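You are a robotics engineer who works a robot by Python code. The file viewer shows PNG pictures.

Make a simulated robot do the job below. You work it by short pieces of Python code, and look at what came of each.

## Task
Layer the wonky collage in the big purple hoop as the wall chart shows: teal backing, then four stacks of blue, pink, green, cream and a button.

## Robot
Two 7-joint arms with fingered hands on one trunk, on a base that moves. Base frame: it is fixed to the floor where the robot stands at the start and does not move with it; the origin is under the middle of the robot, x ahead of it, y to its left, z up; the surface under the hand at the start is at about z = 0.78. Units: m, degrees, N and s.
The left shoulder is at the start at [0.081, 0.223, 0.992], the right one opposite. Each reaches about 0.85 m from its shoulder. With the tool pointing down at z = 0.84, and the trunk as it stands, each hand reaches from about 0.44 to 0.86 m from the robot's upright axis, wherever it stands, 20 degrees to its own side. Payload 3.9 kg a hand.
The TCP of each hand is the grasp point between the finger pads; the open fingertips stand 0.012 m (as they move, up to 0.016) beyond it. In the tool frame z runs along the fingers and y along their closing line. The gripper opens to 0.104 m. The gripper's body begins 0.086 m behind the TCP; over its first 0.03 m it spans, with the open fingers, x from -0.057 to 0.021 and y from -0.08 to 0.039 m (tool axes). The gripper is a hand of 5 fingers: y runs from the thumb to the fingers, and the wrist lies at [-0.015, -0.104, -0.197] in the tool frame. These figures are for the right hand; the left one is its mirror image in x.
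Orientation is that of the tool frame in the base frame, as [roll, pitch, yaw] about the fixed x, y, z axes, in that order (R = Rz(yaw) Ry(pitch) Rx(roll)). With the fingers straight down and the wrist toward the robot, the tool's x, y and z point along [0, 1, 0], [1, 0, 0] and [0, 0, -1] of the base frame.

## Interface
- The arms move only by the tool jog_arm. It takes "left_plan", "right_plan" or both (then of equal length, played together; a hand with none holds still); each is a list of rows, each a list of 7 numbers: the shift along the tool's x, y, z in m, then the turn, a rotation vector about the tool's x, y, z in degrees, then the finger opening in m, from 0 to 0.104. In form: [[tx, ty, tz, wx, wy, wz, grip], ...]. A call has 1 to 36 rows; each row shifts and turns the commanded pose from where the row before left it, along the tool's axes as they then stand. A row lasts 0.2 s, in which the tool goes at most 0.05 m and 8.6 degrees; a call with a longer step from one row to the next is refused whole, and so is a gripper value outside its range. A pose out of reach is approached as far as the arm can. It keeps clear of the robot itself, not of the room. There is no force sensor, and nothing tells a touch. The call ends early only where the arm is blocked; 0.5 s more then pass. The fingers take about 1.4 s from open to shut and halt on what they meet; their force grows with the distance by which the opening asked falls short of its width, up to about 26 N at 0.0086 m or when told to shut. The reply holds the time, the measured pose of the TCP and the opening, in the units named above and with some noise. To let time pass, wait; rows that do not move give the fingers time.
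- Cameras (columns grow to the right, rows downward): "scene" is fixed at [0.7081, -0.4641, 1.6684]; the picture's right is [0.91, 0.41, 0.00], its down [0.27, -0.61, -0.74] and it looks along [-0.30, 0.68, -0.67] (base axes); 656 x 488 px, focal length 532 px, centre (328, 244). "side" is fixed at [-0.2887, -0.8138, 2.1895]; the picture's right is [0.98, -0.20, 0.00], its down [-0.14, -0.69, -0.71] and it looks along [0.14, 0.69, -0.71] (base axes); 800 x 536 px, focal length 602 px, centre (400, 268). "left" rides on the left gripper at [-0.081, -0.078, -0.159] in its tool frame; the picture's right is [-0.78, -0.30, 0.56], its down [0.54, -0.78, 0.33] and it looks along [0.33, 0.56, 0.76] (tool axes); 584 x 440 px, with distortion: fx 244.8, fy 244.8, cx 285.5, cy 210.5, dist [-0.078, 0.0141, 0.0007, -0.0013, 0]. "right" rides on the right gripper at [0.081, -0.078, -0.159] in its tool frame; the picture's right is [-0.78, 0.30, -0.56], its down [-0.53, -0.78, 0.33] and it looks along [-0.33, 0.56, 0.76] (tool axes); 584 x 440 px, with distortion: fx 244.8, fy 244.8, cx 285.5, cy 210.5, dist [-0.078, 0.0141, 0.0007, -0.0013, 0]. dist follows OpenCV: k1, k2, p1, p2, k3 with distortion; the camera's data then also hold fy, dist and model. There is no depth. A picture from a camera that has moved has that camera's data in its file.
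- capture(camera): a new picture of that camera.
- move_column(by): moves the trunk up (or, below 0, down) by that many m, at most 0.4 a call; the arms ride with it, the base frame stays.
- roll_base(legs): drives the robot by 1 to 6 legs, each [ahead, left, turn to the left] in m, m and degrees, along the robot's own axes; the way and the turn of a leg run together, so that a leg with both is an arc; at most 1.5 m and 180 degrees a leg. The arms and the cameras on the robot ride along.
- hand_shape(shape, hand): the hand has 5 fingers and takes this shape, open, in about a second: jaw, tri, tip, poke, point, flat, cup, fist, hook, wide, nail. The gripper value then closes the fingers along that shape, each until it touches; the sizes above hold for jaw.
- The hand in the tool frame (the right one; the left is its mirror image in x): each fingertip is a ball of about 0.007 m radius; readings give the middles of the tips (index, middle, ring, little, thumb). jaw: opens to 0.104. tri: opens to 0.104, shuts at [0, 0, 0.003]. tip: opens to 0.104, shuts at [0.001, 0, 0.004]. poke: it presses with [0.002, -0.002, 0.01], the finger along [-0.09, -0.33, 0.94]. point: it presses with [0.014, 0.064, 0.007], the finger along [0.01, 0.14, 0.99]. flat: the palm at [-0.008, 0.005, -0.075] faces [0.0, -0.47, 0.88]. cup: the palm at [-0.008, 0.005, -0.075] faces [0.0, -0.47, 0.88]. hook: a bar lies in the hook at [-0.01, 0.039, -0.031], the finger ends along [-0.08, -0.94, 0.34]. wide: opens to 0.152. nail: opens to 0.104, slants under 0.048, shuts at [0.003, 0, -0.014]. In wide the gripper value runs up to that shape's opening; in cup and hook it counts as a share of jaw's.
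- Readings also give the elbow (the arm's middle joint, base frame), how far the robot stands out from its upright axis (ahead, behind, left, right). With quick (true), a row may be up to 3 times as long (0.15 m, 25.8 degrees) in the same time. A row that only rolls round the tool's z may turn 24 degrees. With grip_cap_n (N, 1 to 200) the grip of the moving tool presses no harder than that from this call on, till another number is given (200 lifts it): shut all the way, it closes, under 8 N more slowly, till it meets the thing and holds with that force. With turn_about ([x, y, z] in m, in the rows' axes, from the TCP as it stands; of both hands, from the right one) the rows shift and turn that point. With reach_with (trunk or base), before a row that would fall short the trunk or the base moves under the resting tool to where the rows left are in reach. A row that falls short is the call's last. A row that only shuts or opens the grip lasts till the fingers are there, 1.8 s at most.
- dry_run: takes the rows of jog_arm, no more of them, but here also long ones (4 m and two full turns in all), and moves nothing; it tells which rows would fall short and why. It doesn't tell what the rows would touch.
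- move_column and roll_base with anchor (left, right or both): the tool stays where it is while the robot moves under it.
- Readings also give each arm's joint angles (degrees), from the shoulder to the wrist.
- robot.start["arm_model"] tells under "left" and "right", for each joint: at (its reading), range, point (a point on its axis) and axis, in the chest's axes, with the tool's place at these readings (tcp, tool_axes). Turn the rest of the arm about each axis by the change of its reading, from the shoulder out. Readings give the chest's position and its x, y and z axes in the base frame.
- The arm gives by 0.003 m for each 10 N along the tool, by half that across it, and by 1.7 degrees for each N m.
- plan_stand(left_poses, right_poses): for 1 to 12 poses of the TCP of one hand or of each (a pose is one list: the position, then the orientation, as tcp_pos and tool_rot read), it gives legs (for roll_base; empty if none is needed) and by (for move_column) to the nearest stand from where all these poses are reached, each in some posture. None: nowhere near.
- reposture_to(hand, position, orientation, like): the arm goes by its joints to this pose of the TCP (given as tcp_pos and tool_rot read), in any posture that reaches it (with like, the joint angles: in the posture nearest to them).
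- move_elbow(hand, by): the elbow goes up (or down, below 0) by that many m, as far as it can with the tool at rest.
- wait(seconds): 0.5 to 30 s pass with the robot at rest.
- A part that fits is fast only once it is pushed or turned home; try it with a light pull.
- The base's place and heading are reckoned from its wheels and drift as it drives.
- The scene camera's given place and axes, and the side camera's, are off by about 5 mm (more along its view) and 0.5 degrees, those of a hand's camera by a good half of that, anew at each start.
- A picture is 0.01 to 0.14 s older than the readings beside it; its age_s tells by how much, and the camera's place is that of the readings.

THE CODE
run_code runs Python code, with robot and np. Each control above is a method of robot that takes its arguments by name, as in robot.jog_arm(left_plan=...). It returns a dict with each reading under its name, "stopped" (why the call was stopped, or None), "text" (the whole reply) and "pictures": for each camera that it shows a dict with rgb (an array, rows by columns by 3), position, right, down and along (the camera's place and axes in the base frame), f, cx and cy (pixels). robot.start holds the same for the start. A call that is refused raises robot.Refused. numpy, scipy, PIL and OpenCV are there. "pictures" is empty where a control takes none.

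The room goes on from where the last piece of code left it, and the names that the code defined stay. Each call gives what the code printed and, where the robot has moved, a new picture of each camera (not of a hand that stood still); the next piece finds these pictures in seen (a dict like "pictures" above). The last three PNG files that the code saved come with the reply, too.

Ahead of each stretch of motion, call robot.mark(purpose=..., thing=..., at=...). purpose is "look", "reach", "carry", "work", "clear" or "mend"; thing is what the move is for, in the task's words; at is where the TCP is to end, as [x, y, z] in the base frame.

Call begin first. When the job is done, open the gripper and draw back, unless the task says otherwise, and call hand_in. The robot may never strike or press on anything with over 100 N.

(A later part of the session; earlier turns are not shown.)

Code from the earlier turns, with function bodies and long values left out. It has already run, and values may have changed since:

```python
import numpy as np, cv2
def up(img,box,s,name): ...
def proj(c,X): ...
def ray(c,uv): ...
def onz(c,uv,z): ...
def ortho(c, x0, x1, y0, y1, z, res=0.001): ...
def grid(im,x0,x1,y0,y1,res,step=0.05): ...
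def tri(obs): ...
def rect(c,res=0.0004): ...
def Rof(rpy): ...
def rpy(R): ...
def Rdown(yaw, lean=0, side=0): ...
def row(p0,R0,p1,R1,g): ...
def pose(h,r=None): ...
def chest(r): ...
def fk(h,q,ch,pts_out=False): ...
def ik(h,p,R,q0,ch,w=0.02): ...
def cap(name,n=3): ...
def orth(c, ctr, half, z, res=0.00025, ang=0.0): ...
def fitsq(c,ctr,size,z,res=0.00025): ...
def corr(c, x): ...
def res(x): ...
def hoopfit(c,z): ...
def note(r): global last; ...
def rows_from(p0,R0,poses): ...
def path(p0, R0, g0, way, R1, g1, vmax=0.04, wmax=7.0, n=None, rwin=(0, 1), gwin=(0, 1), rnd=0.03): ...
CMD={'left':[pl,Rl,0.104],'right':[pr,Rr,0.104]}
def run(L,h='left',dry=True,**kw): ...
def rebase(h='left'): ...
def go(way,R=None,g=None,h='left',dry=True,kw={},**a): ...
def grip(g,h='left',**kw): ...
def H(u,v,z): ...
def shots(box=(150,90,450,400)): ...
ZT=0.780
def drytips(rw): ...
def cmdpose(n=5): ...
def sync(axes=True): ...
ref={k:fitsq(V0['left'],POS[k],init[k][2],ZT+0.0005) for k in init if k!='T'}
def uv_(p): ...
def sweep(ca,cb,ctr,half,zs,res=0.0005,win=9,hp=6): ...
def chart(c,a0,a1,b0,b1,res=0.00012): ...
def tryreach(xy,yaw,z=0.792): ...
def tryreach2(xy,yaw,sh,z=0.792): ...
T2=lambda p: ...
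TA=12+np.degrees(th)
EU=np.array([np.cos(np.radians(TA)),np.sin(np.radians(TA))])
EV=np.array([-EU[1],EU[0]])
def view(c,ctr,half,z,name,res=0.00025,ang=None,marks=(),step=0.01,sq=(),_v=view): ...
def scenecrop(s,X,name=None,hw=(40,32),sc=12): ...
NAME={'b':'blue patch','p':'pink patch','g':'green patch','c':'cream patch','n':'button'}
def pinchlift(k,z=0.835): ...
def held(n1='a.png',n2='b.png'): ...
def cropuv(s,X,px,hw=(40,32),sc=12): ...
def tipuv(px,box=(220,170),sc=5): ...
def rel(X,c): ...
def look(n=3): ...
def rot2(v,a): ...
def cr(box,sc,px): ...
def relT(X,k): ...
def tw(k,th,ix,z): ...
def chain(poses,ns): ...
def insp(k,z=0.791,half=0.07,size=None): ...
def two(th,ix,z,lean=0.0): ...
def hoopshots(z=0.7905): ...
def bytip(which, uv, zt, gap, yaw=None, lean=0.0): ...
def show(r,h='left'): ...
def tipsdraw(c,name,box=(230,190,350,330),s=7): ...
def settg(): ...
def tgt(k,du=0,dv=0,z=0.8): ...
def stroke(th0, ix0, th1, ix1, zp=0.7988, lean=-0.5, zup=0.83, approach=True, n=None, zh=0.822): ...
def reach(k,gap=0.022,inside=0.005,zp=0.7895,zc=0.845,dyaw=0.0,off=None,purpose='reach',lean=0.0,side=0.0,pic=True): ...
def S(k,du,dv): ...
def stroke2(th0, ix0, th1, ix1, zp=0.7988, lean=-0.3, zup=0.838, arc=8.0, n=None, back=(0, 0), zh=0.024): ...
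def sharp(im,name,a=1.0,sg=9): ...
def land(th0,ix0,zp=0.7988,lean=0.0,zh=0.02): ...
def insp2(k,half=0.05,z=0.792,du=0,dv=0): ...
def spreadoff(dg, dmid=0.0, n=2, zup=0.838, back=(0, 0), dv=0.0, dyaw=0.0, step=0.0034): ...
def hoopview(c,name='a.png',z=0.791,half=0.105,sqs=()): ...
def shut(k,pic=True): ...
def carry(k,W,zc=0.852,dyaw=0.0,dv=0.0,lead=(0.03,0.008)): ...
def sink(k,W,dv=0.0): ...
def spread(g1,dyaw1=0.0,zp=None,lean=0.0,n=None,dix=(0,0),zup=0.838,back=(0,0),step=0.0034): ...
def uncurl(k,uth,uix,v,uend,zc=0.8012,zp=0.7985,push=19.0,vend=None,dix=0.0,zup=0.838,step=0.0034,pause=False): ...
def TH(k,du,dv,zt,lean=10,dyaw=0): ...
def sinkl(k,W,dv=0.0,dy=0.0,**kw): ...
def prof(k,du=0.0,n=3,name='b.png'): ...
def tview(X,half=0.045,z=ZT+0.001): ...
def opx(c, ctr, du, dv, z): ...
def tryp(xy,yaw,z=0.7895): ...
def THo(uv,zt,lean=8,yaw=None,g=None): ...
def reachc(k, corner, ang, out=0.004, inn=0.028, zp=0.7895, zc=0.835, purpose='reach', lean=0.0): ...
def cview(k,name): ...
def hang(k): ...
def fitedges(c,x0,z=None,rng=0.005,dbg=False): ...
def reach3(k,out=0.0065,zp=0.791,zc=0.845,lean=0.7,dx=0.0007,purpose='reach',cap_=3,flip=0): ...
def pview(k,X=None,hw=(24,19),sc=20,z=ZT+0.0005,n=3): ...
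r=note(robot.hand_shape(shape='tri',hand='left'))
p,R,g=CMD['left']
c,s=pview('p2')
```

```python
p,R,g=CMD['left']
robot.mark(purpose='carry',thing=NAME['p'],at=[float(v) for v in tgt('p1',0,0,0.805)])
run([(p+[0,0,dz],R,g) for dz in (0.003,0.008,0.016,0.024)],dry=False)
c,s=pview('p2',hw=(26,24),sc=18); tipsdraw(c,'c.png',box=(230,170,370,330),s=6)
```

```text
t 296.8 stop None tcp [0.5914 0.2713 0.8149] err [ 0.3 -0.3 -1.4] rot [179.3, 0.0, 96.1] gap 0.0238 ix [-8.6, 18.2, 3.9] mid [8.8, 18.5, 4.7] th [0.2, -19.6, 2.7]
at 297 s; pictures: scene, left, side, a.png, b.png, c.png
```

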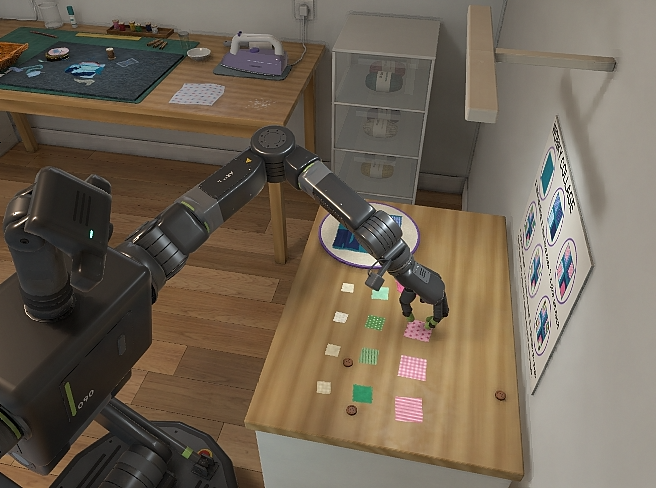

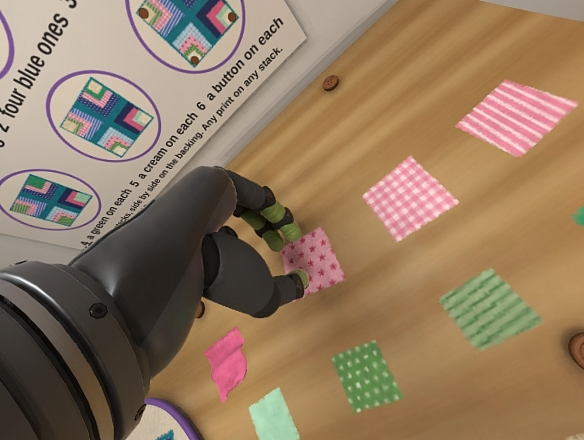

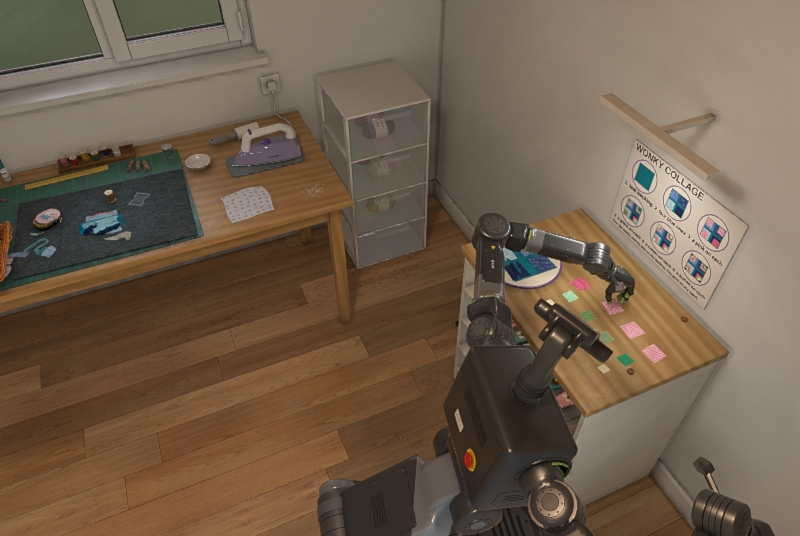

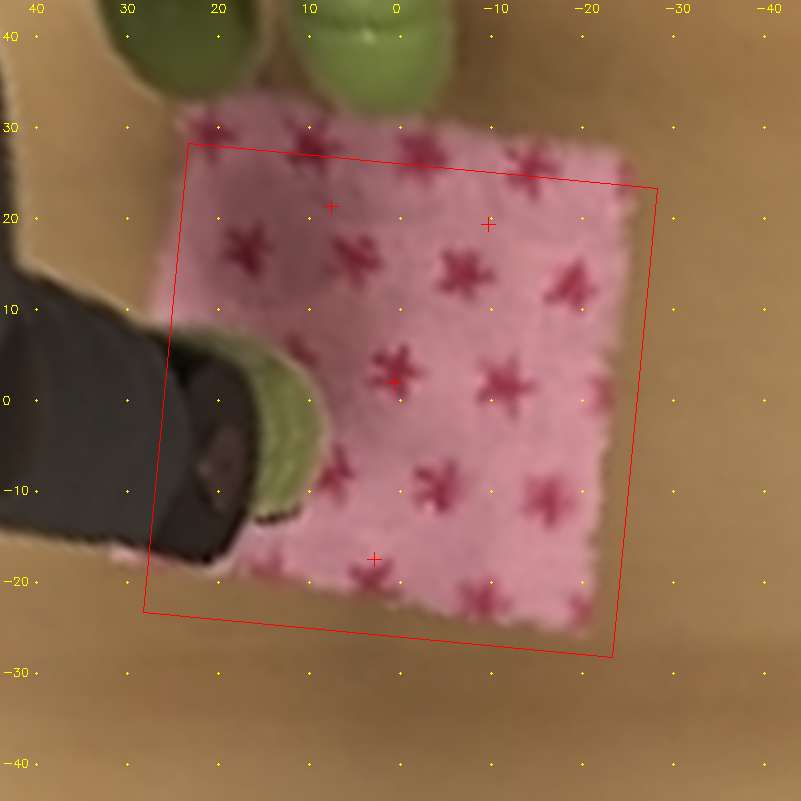

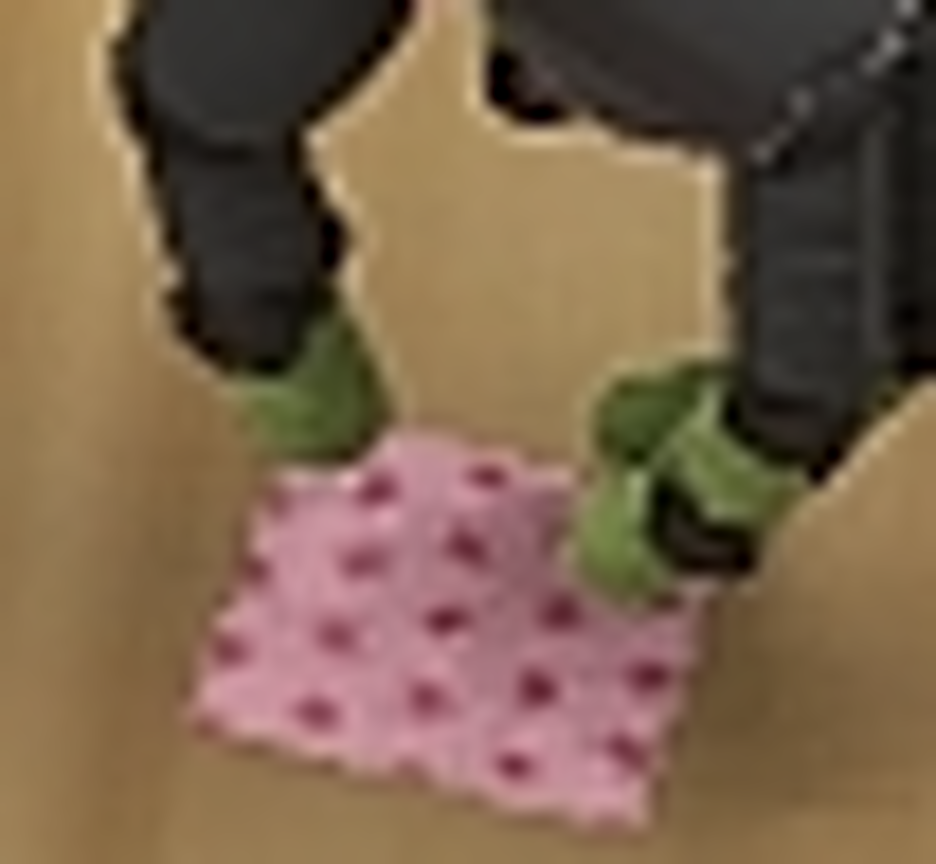

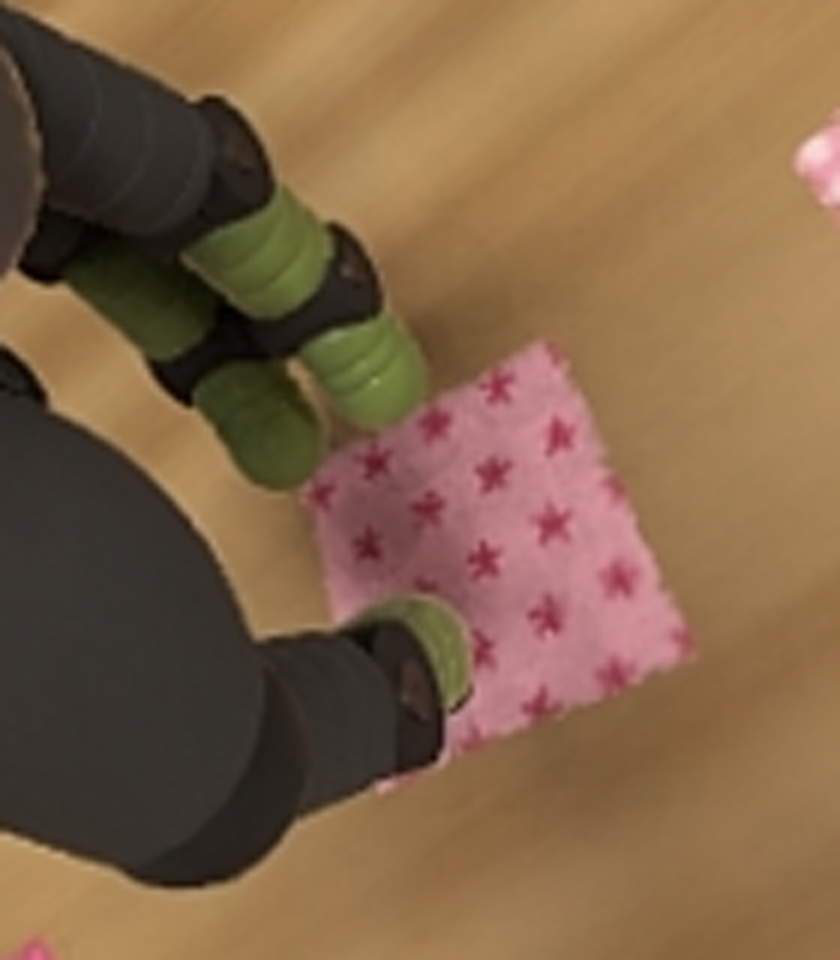

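```python
c=look(5)
x0=np.r_[ref['p2'][:2]+0.0047*EU+0.0025*EV,TA-6.5,0.0517]
x=fitedges(c,x0,dbg=True); print(x, x0)
view(c,x,0.044,ZT+0.001,'a.png',res=0.044/400,sq=[x],marks=[c['tcp']])
s=cap('scene',6); scenecrop(s,np.r_[x[:2],0.785],'b.png',hw=(22,18),sc=22)
```

```text
edges [5 4 8 9] rms 0.48 d [ 0.1 -0.4 -2.2 -0. ]
[0.59408676 0.27455346 3.05699051 0.05169238] [0.59402229 0.27493998 5.2311337  0.0517    ]
at 297 s; pictures: a.png, b.png
```

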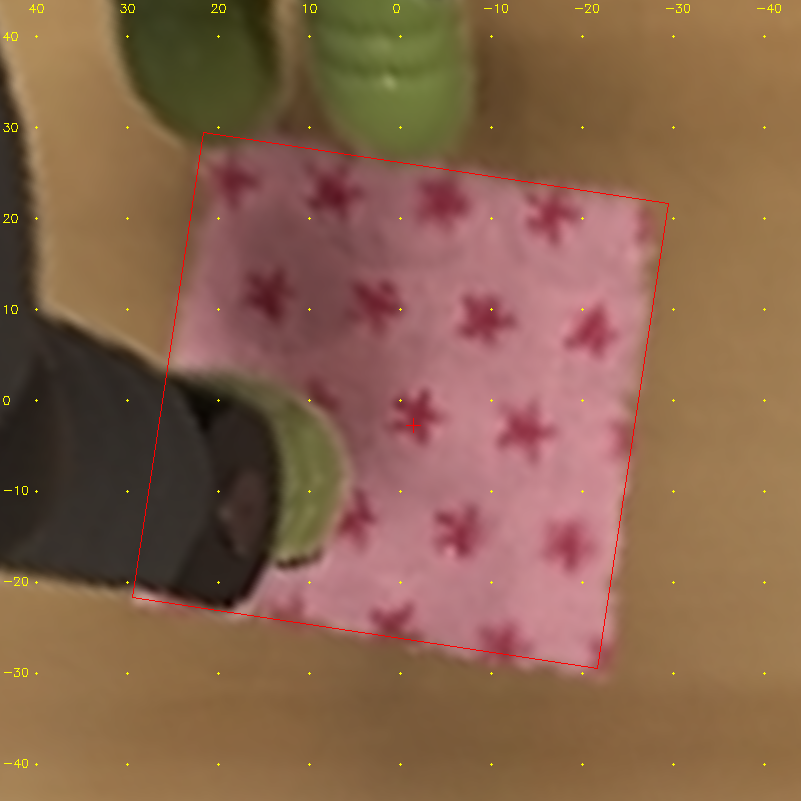

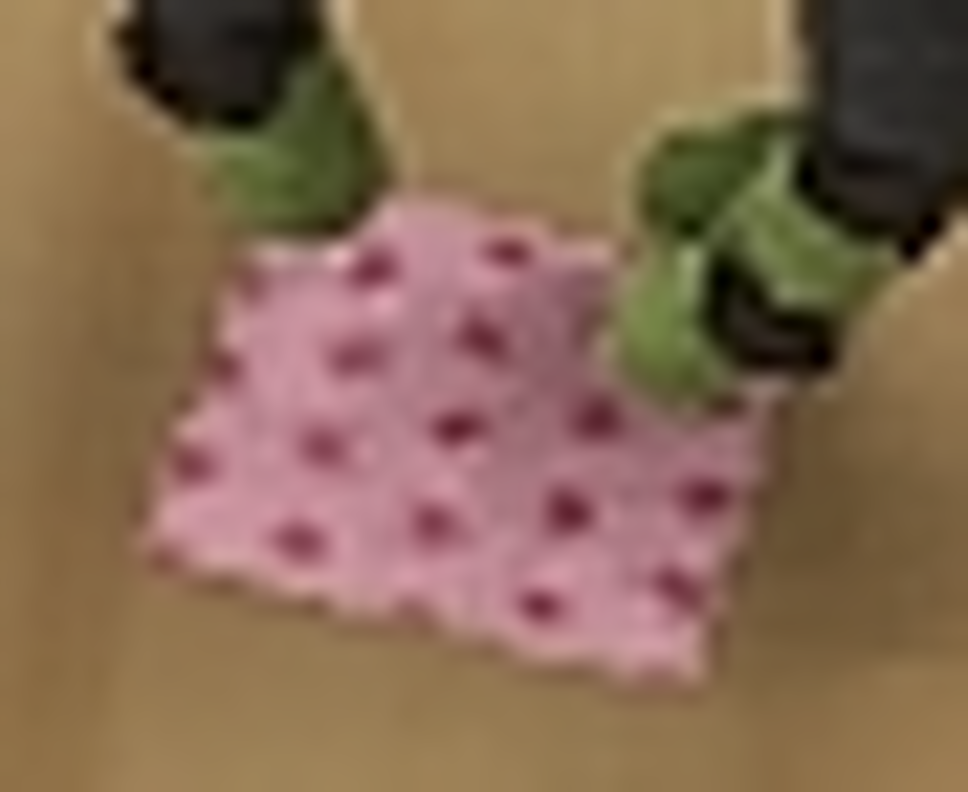

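```python
ref['p2']=np.array([0.5941,0.2746,3.5,0.0517])
x,y,an,sz=ref['p2']; xy=np.array([x+0.0003,y]); R1=Rdown(90+an,0.7); gap=sz+0.013-0.0145
robot.mark(purpose='mend',thing=NAME['p'],at=[float(xy[0]),float(xy[1]),0.792])
P=lambda z: np.r_[xy,z]
L=[(P(0.813),R1,0.036),(P(0.807),R1,0.048),(P(0.800),R1,gap),(P(0.794),R1,gap),(P(0.791),R1,gap),(P(0.791),R1,gap),
   (P(0.791),R1,0.042),(P(0.7913),R1,0.033),(P(0.7925),R1,0.025),(P(0.7938),R1,0.018),(P(0.7942),R1,0.013)]
run(L,dry=False,grip_cap_n=3)
c,s=pview('p2'); tipsdraw(c,'c.png',box=(230,170,370,330),s=6)
```

```text
t 300.5 stop None tcp [0.5937 0.2771 0.7948] err [-0.7  2.5  0.6] rot [179.4, -0.1, 93.8] gap 0.0179 ix [-9.0, 15.1, 4.0] mid [9.6, 16.1, 3.8] th [-0.9, -14.8, 3.4]
at 300 s; pictures: scene, left, side, a.png, b.png, c.png
```

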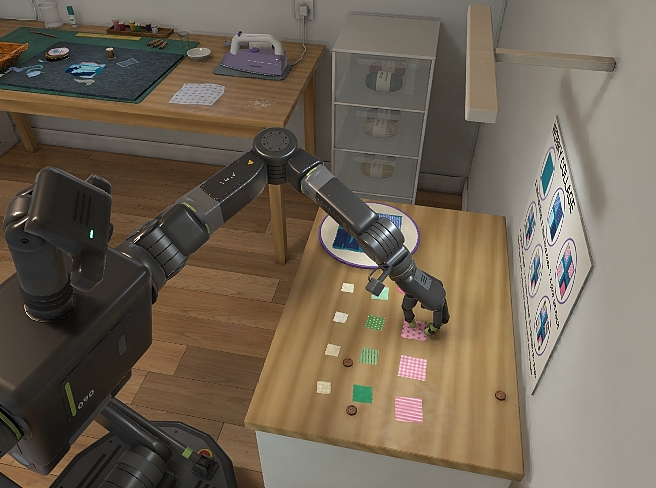

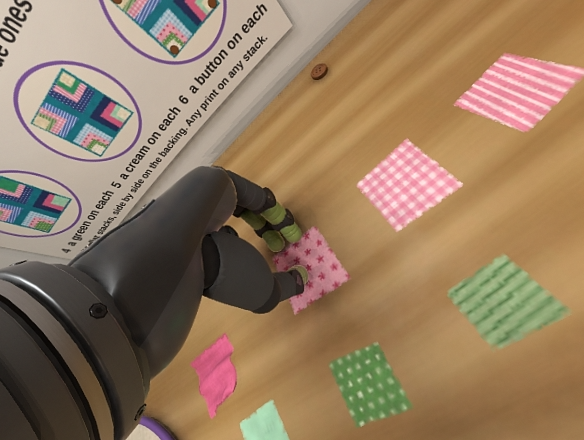

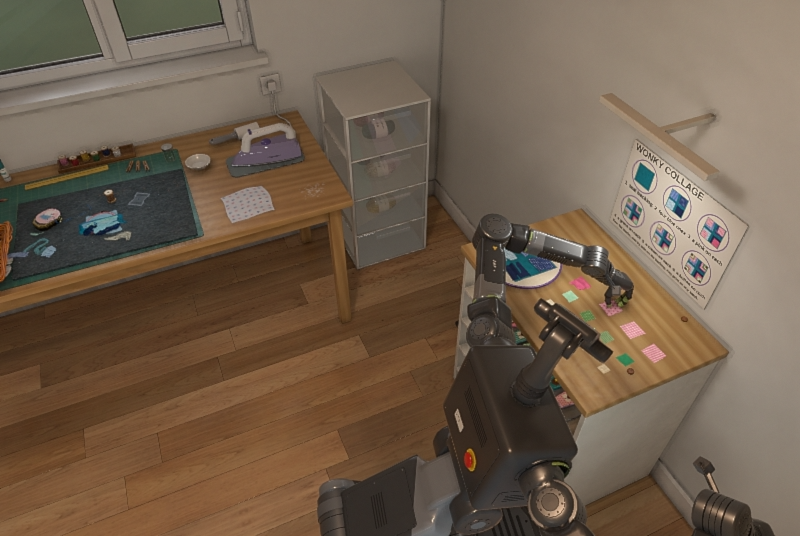

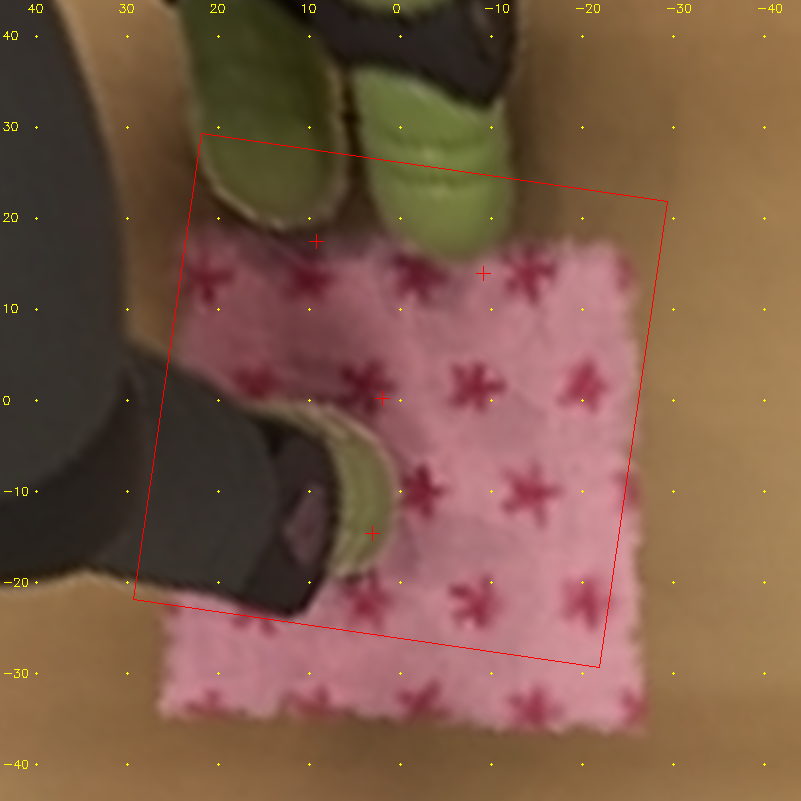

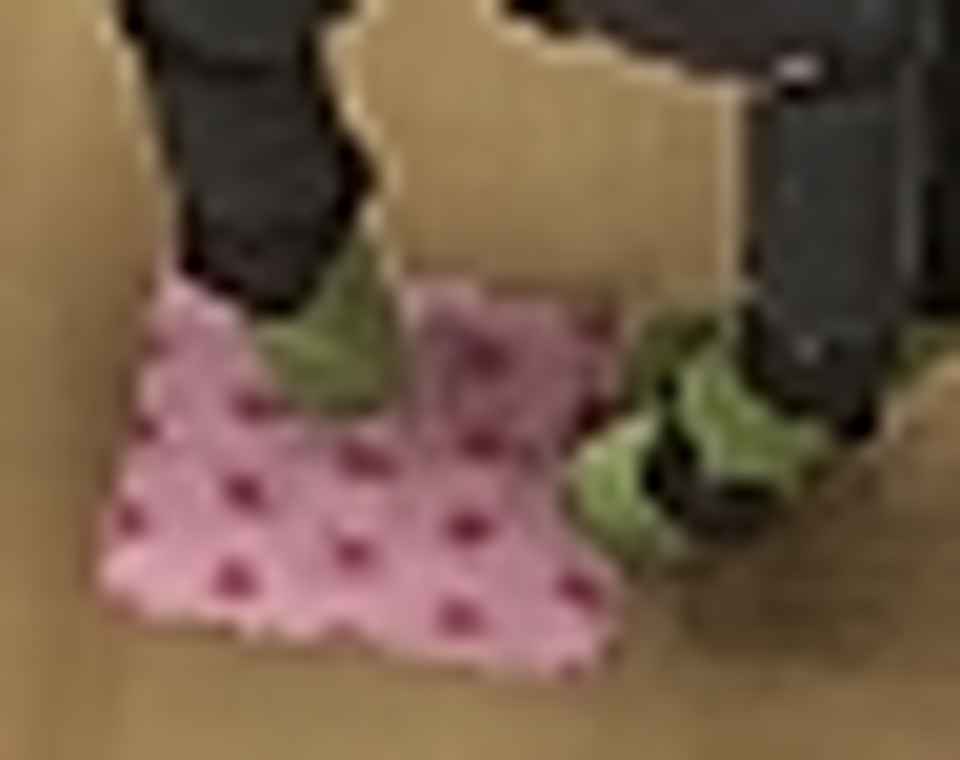

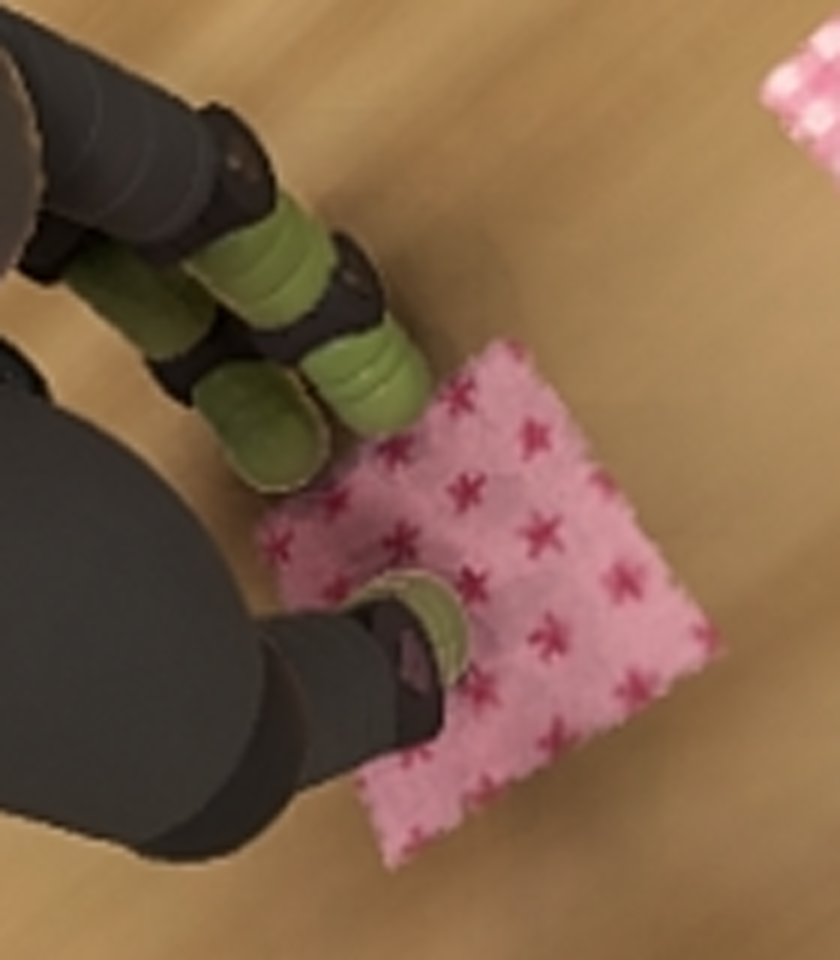

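```python
c=look(4)
x0=np.r_[ref['p2'][:2]-0.009*EU-0.0005*EV,TA-1.0,0.0517]
x=fitedges(c,x0,dbg=True); print(x, x0)
ref['p2']=x.copy()
x,y,an,sz=ref['p2']; xy=np.array([x+0.0003,y]); R1=Rdown(90+an,0.7); gap=sz+0.013-0.0145
robot.mark(purpose='mend',thing=NAME['p'],at=[float(xy[0]),float(xy[1]),0.792])
p0,R0,g0=CMD['left']; P=lambda z: np.r_[xy,z]
L=chain([(np.r_[0.7*p0[:2]+0.3*xy,0.802],Rdown(90+0.6*3.5+0.4*an,0.7),0.026),(P(0.803),R1,0.044),(P(0.799),R1,gap),(P(0.794),R1,gap),(P(0.7908),R1,gap)],[1,1,1,1,1])
run(L,dry=False,grip_cap_n=3)
c,s=pview('p2')
```

```text
edges [5 3 9 9] rms 0.34 d [ 0.2  0.4  0.4 -0.1]
[ 0.58556586  0.27264864 11.13094901  0.0515998 ] [ 0.58538965  0.27228057 10.7311337   0.0517    ]
t 301.9 stop None tcp [0.5849 0.2729 0.7926] err [-1.   0.3  1.8] rot [179.5, -0.1, 100.9] gap 0.0489 ix [-9.5, 31.5, 4.4] mid [8.2, 32.0, 4.5] th [0.1, -32.8, 2.7]
at 302 s; pictures: scene, left, side, a.png, b.png
```

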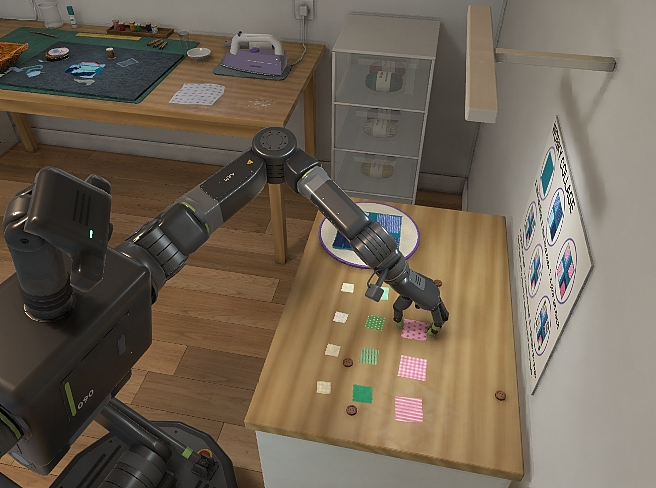

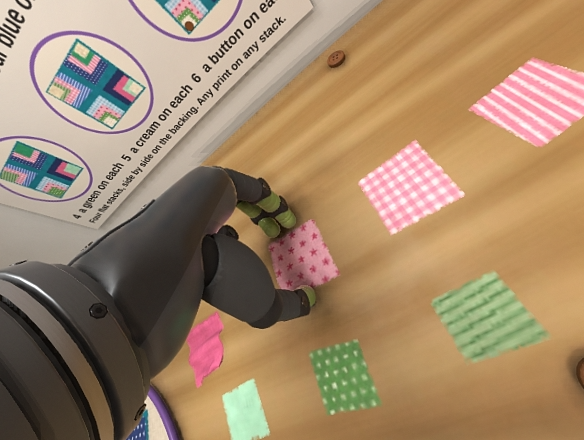

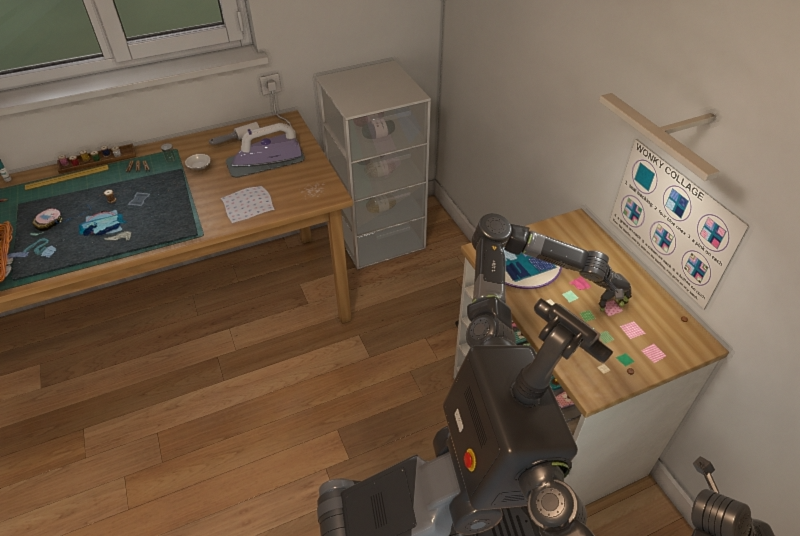

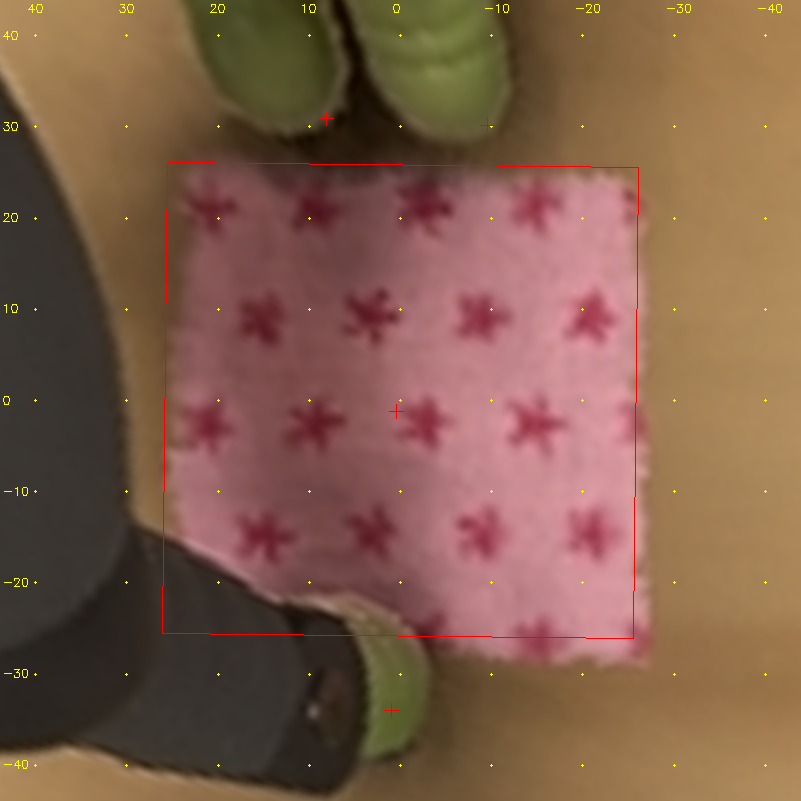

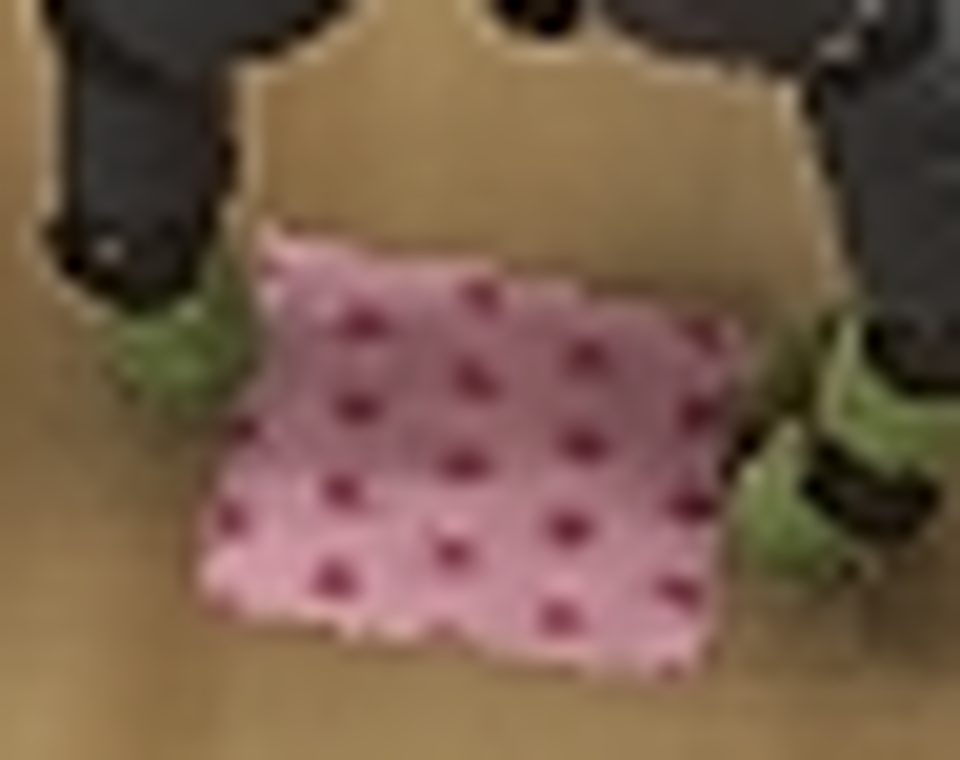

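```python
p,R,g=CMD['left']
run([(p,R,0.013)],dry=False,grip_cap_n=3)
c,s=pview('p2'); tipsdraw(c,'c.png',box=(230,170,370,330),s=6)
```

```text
t 302.8 stop None tcp [0.5844 0.2718 0.7932] err [-1.5 -0.8  2.4] rot [179.6, -0.1, 100.9] gap 0.0152 ix [-9.3, 13.2, 4.1] mid [9.4, 13.4, 3.9] th [-0.3, -18.9, 3.9]
at 303 s; pictures: scene, left, side, a.png, b.png, c.png
```

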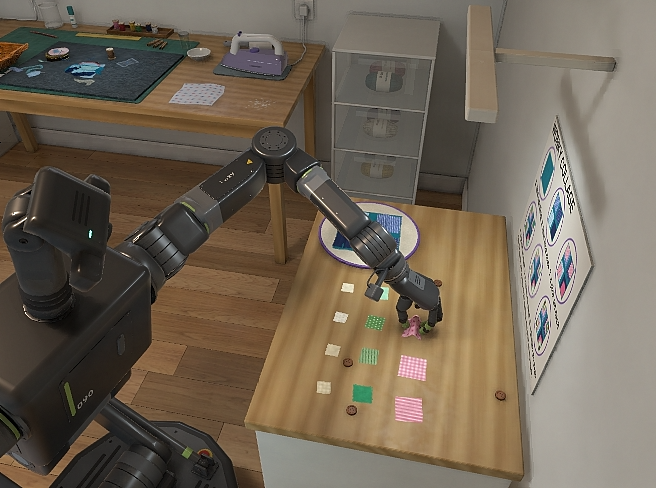

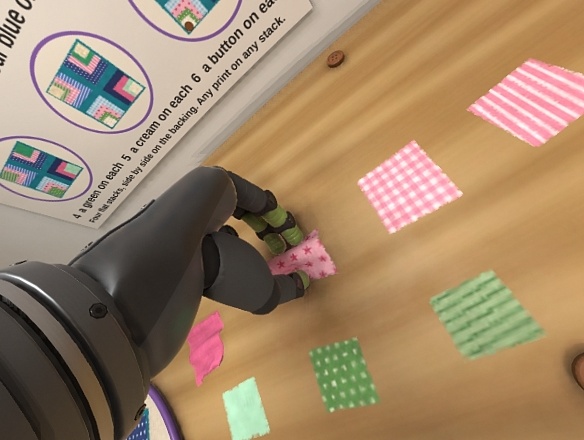

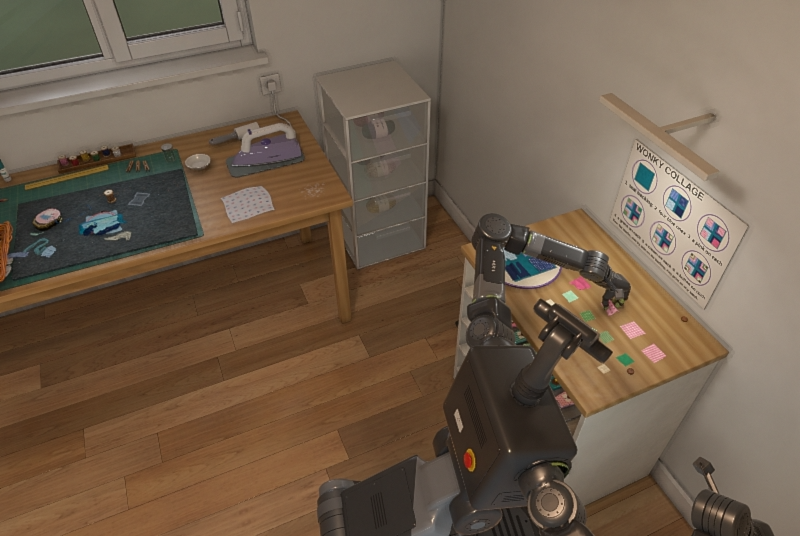

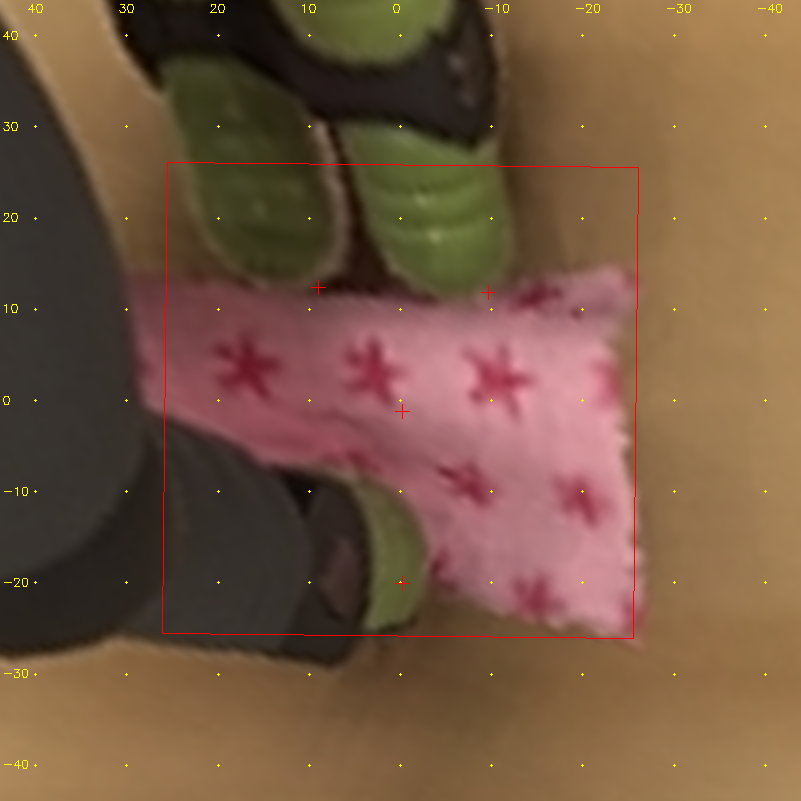

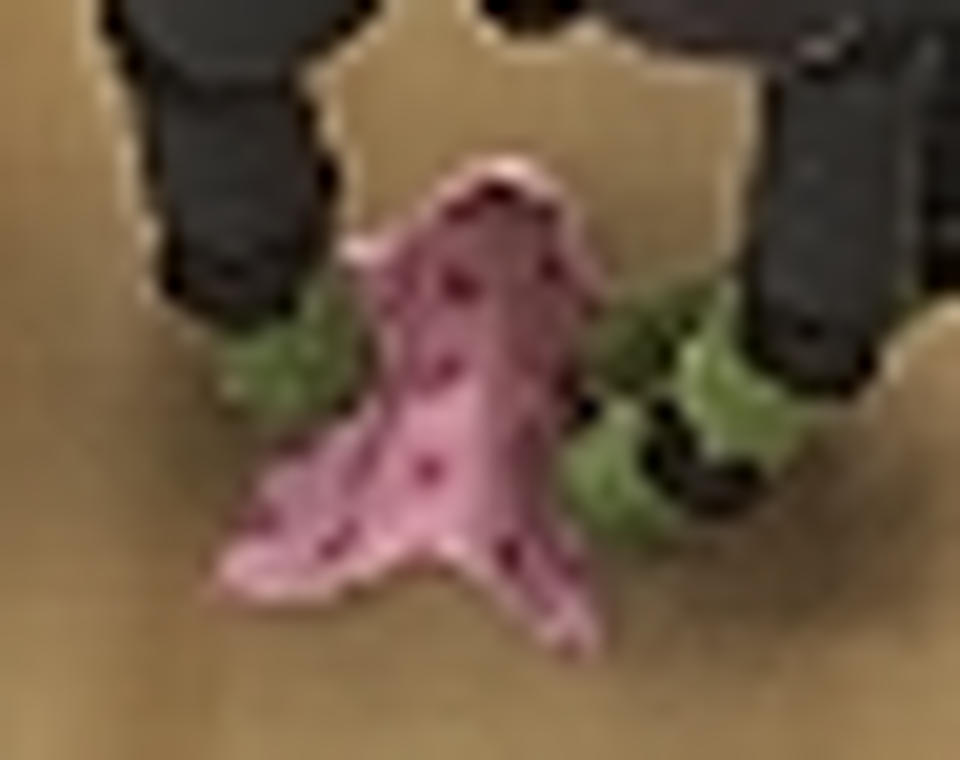

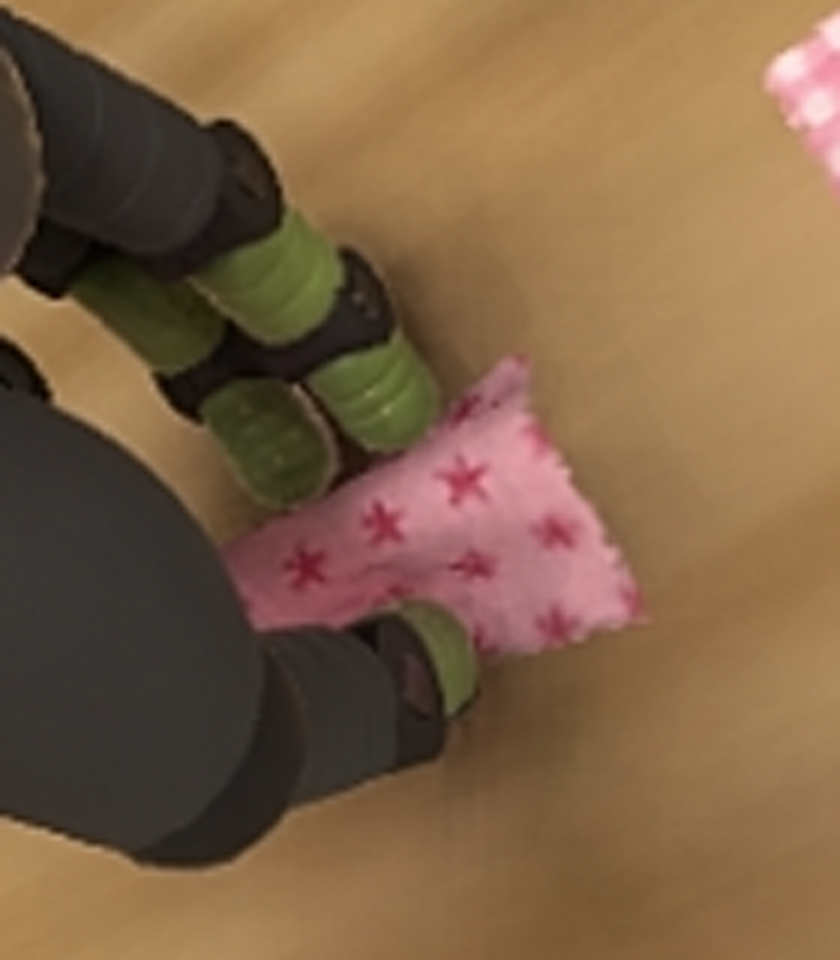

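```python
p,R,g=CMD['left']
run([(p+[0,0,0.0012],R,0.010),(p+[0,0,0.0018],R,0.010)],dry=False,grip_cap_n=5)
c,s=pview('p2'); tipsdraw(c,'c.png',box=(230,170,370,330),s=6)
```

```text
t 303.8 stop None tcp [0.5848 0.2733 0.7923] err [-1.1  0.7 -0.3] rot [179.5, -0.1, 100.9] gap 0.0086 ix [-7.9, 7.9, 1.8] mid [9.5, 8.5, 3.7] th [0.0, -8.6, 0.6]
at 304 s; pictures: scene, left, side, a.png, b.png, c.png
```

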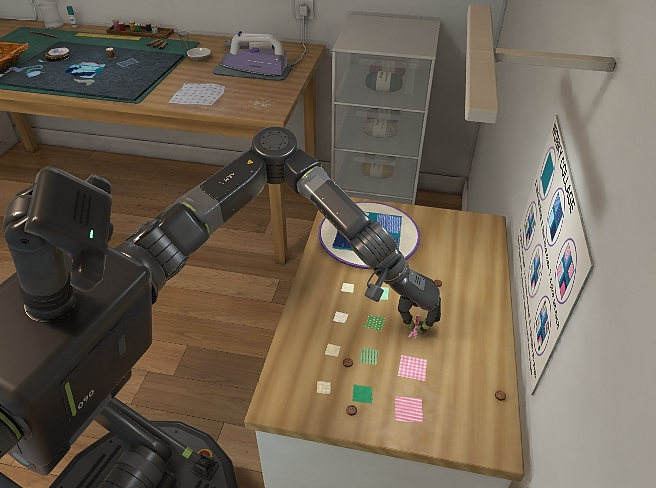

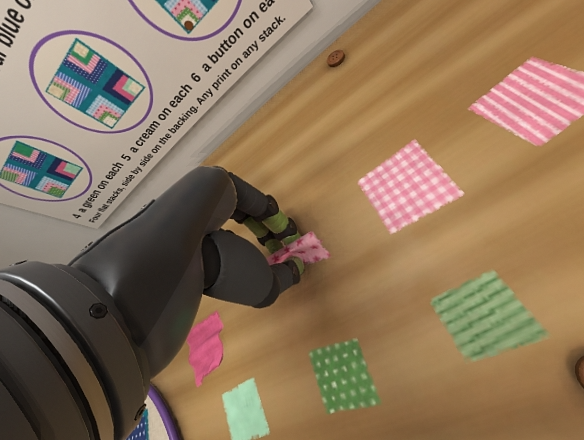

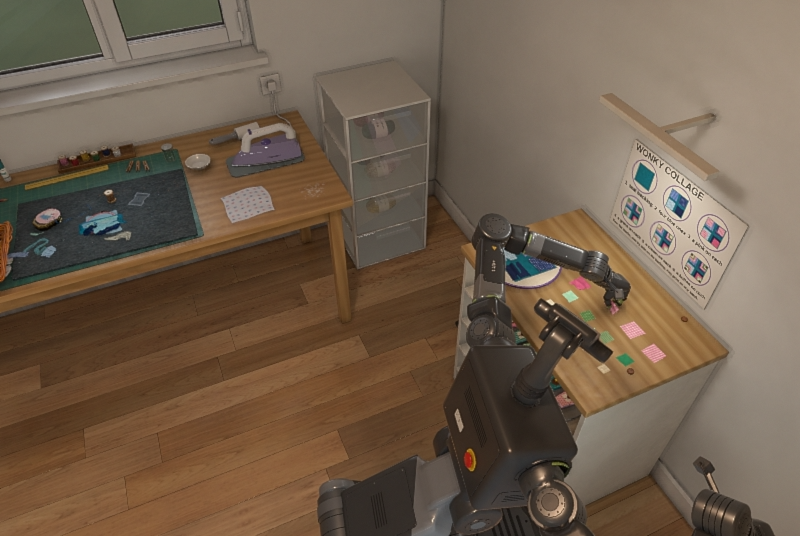

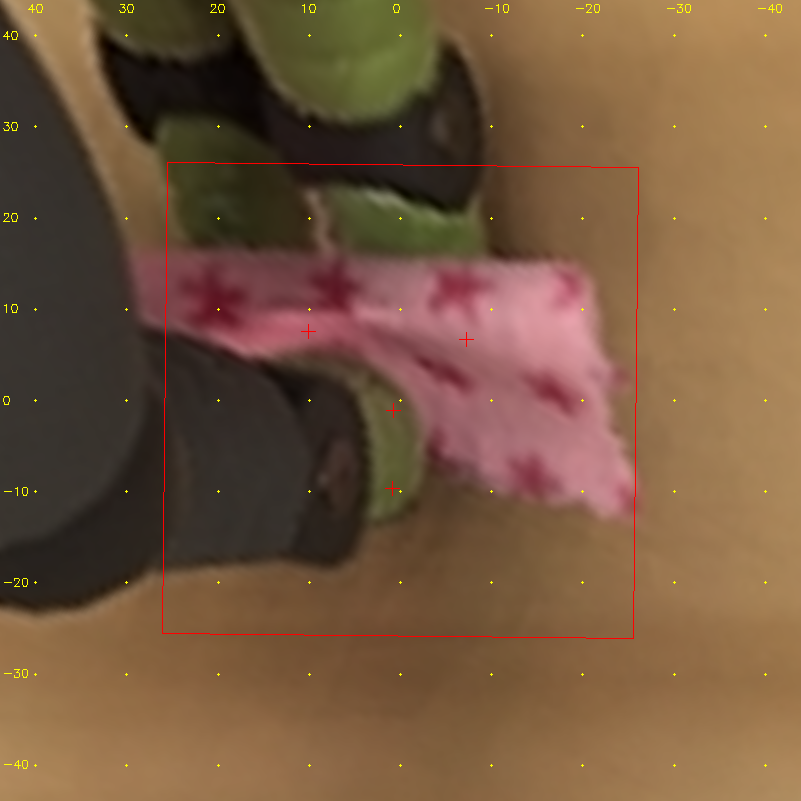

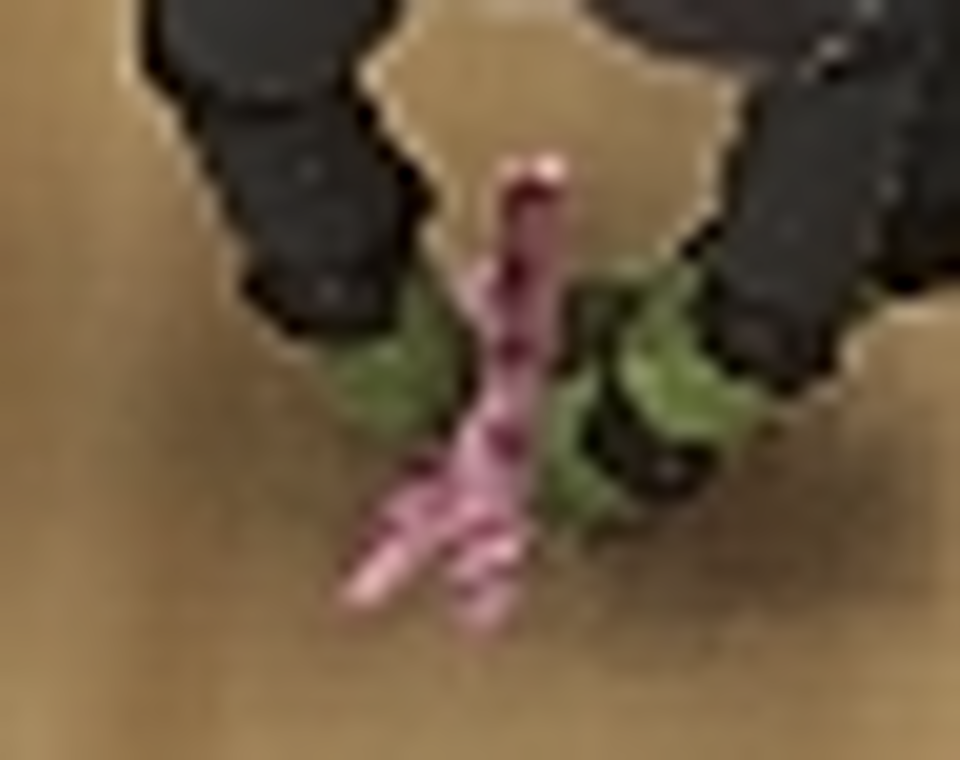

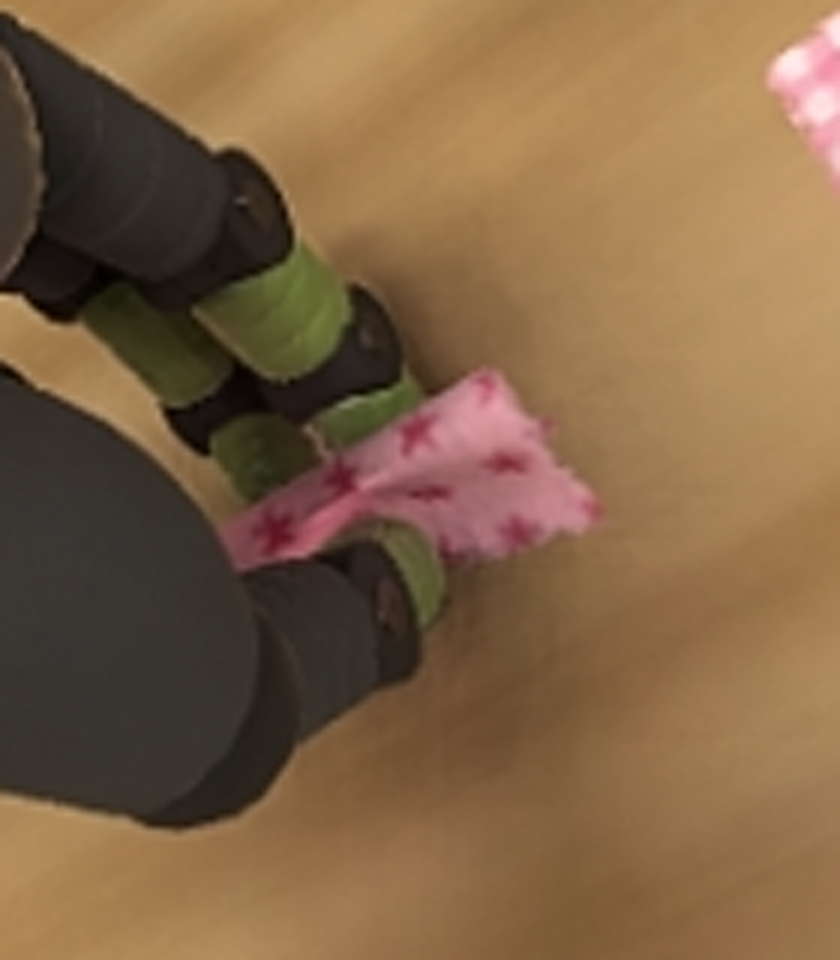

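```python
p,R,g=CMD['left']
run([(p-[0,0,0.0008],R,0.016),(p-[0,0,0.0008],R,0.022)],dry=False,grip_cap_n=1)
c,s=pview('p2'); tipsdraw(c,'c.png',box=(230,170,370,330),s=6)
```

```text
t 305.6 stop None tcp [0.5846 0.2716 0.7916] err [-1.3 -1.  -0.2] rot [179.5, -0.1, 100.9] gap 0.0245 ix [-9.1, 17.2, 4.3] mid [8.6, 17.6, 3.8] th [0.3, -21.0, 3.3]
at 306 s; pictures: scene, left, side, a.png, b.png, c.png
```

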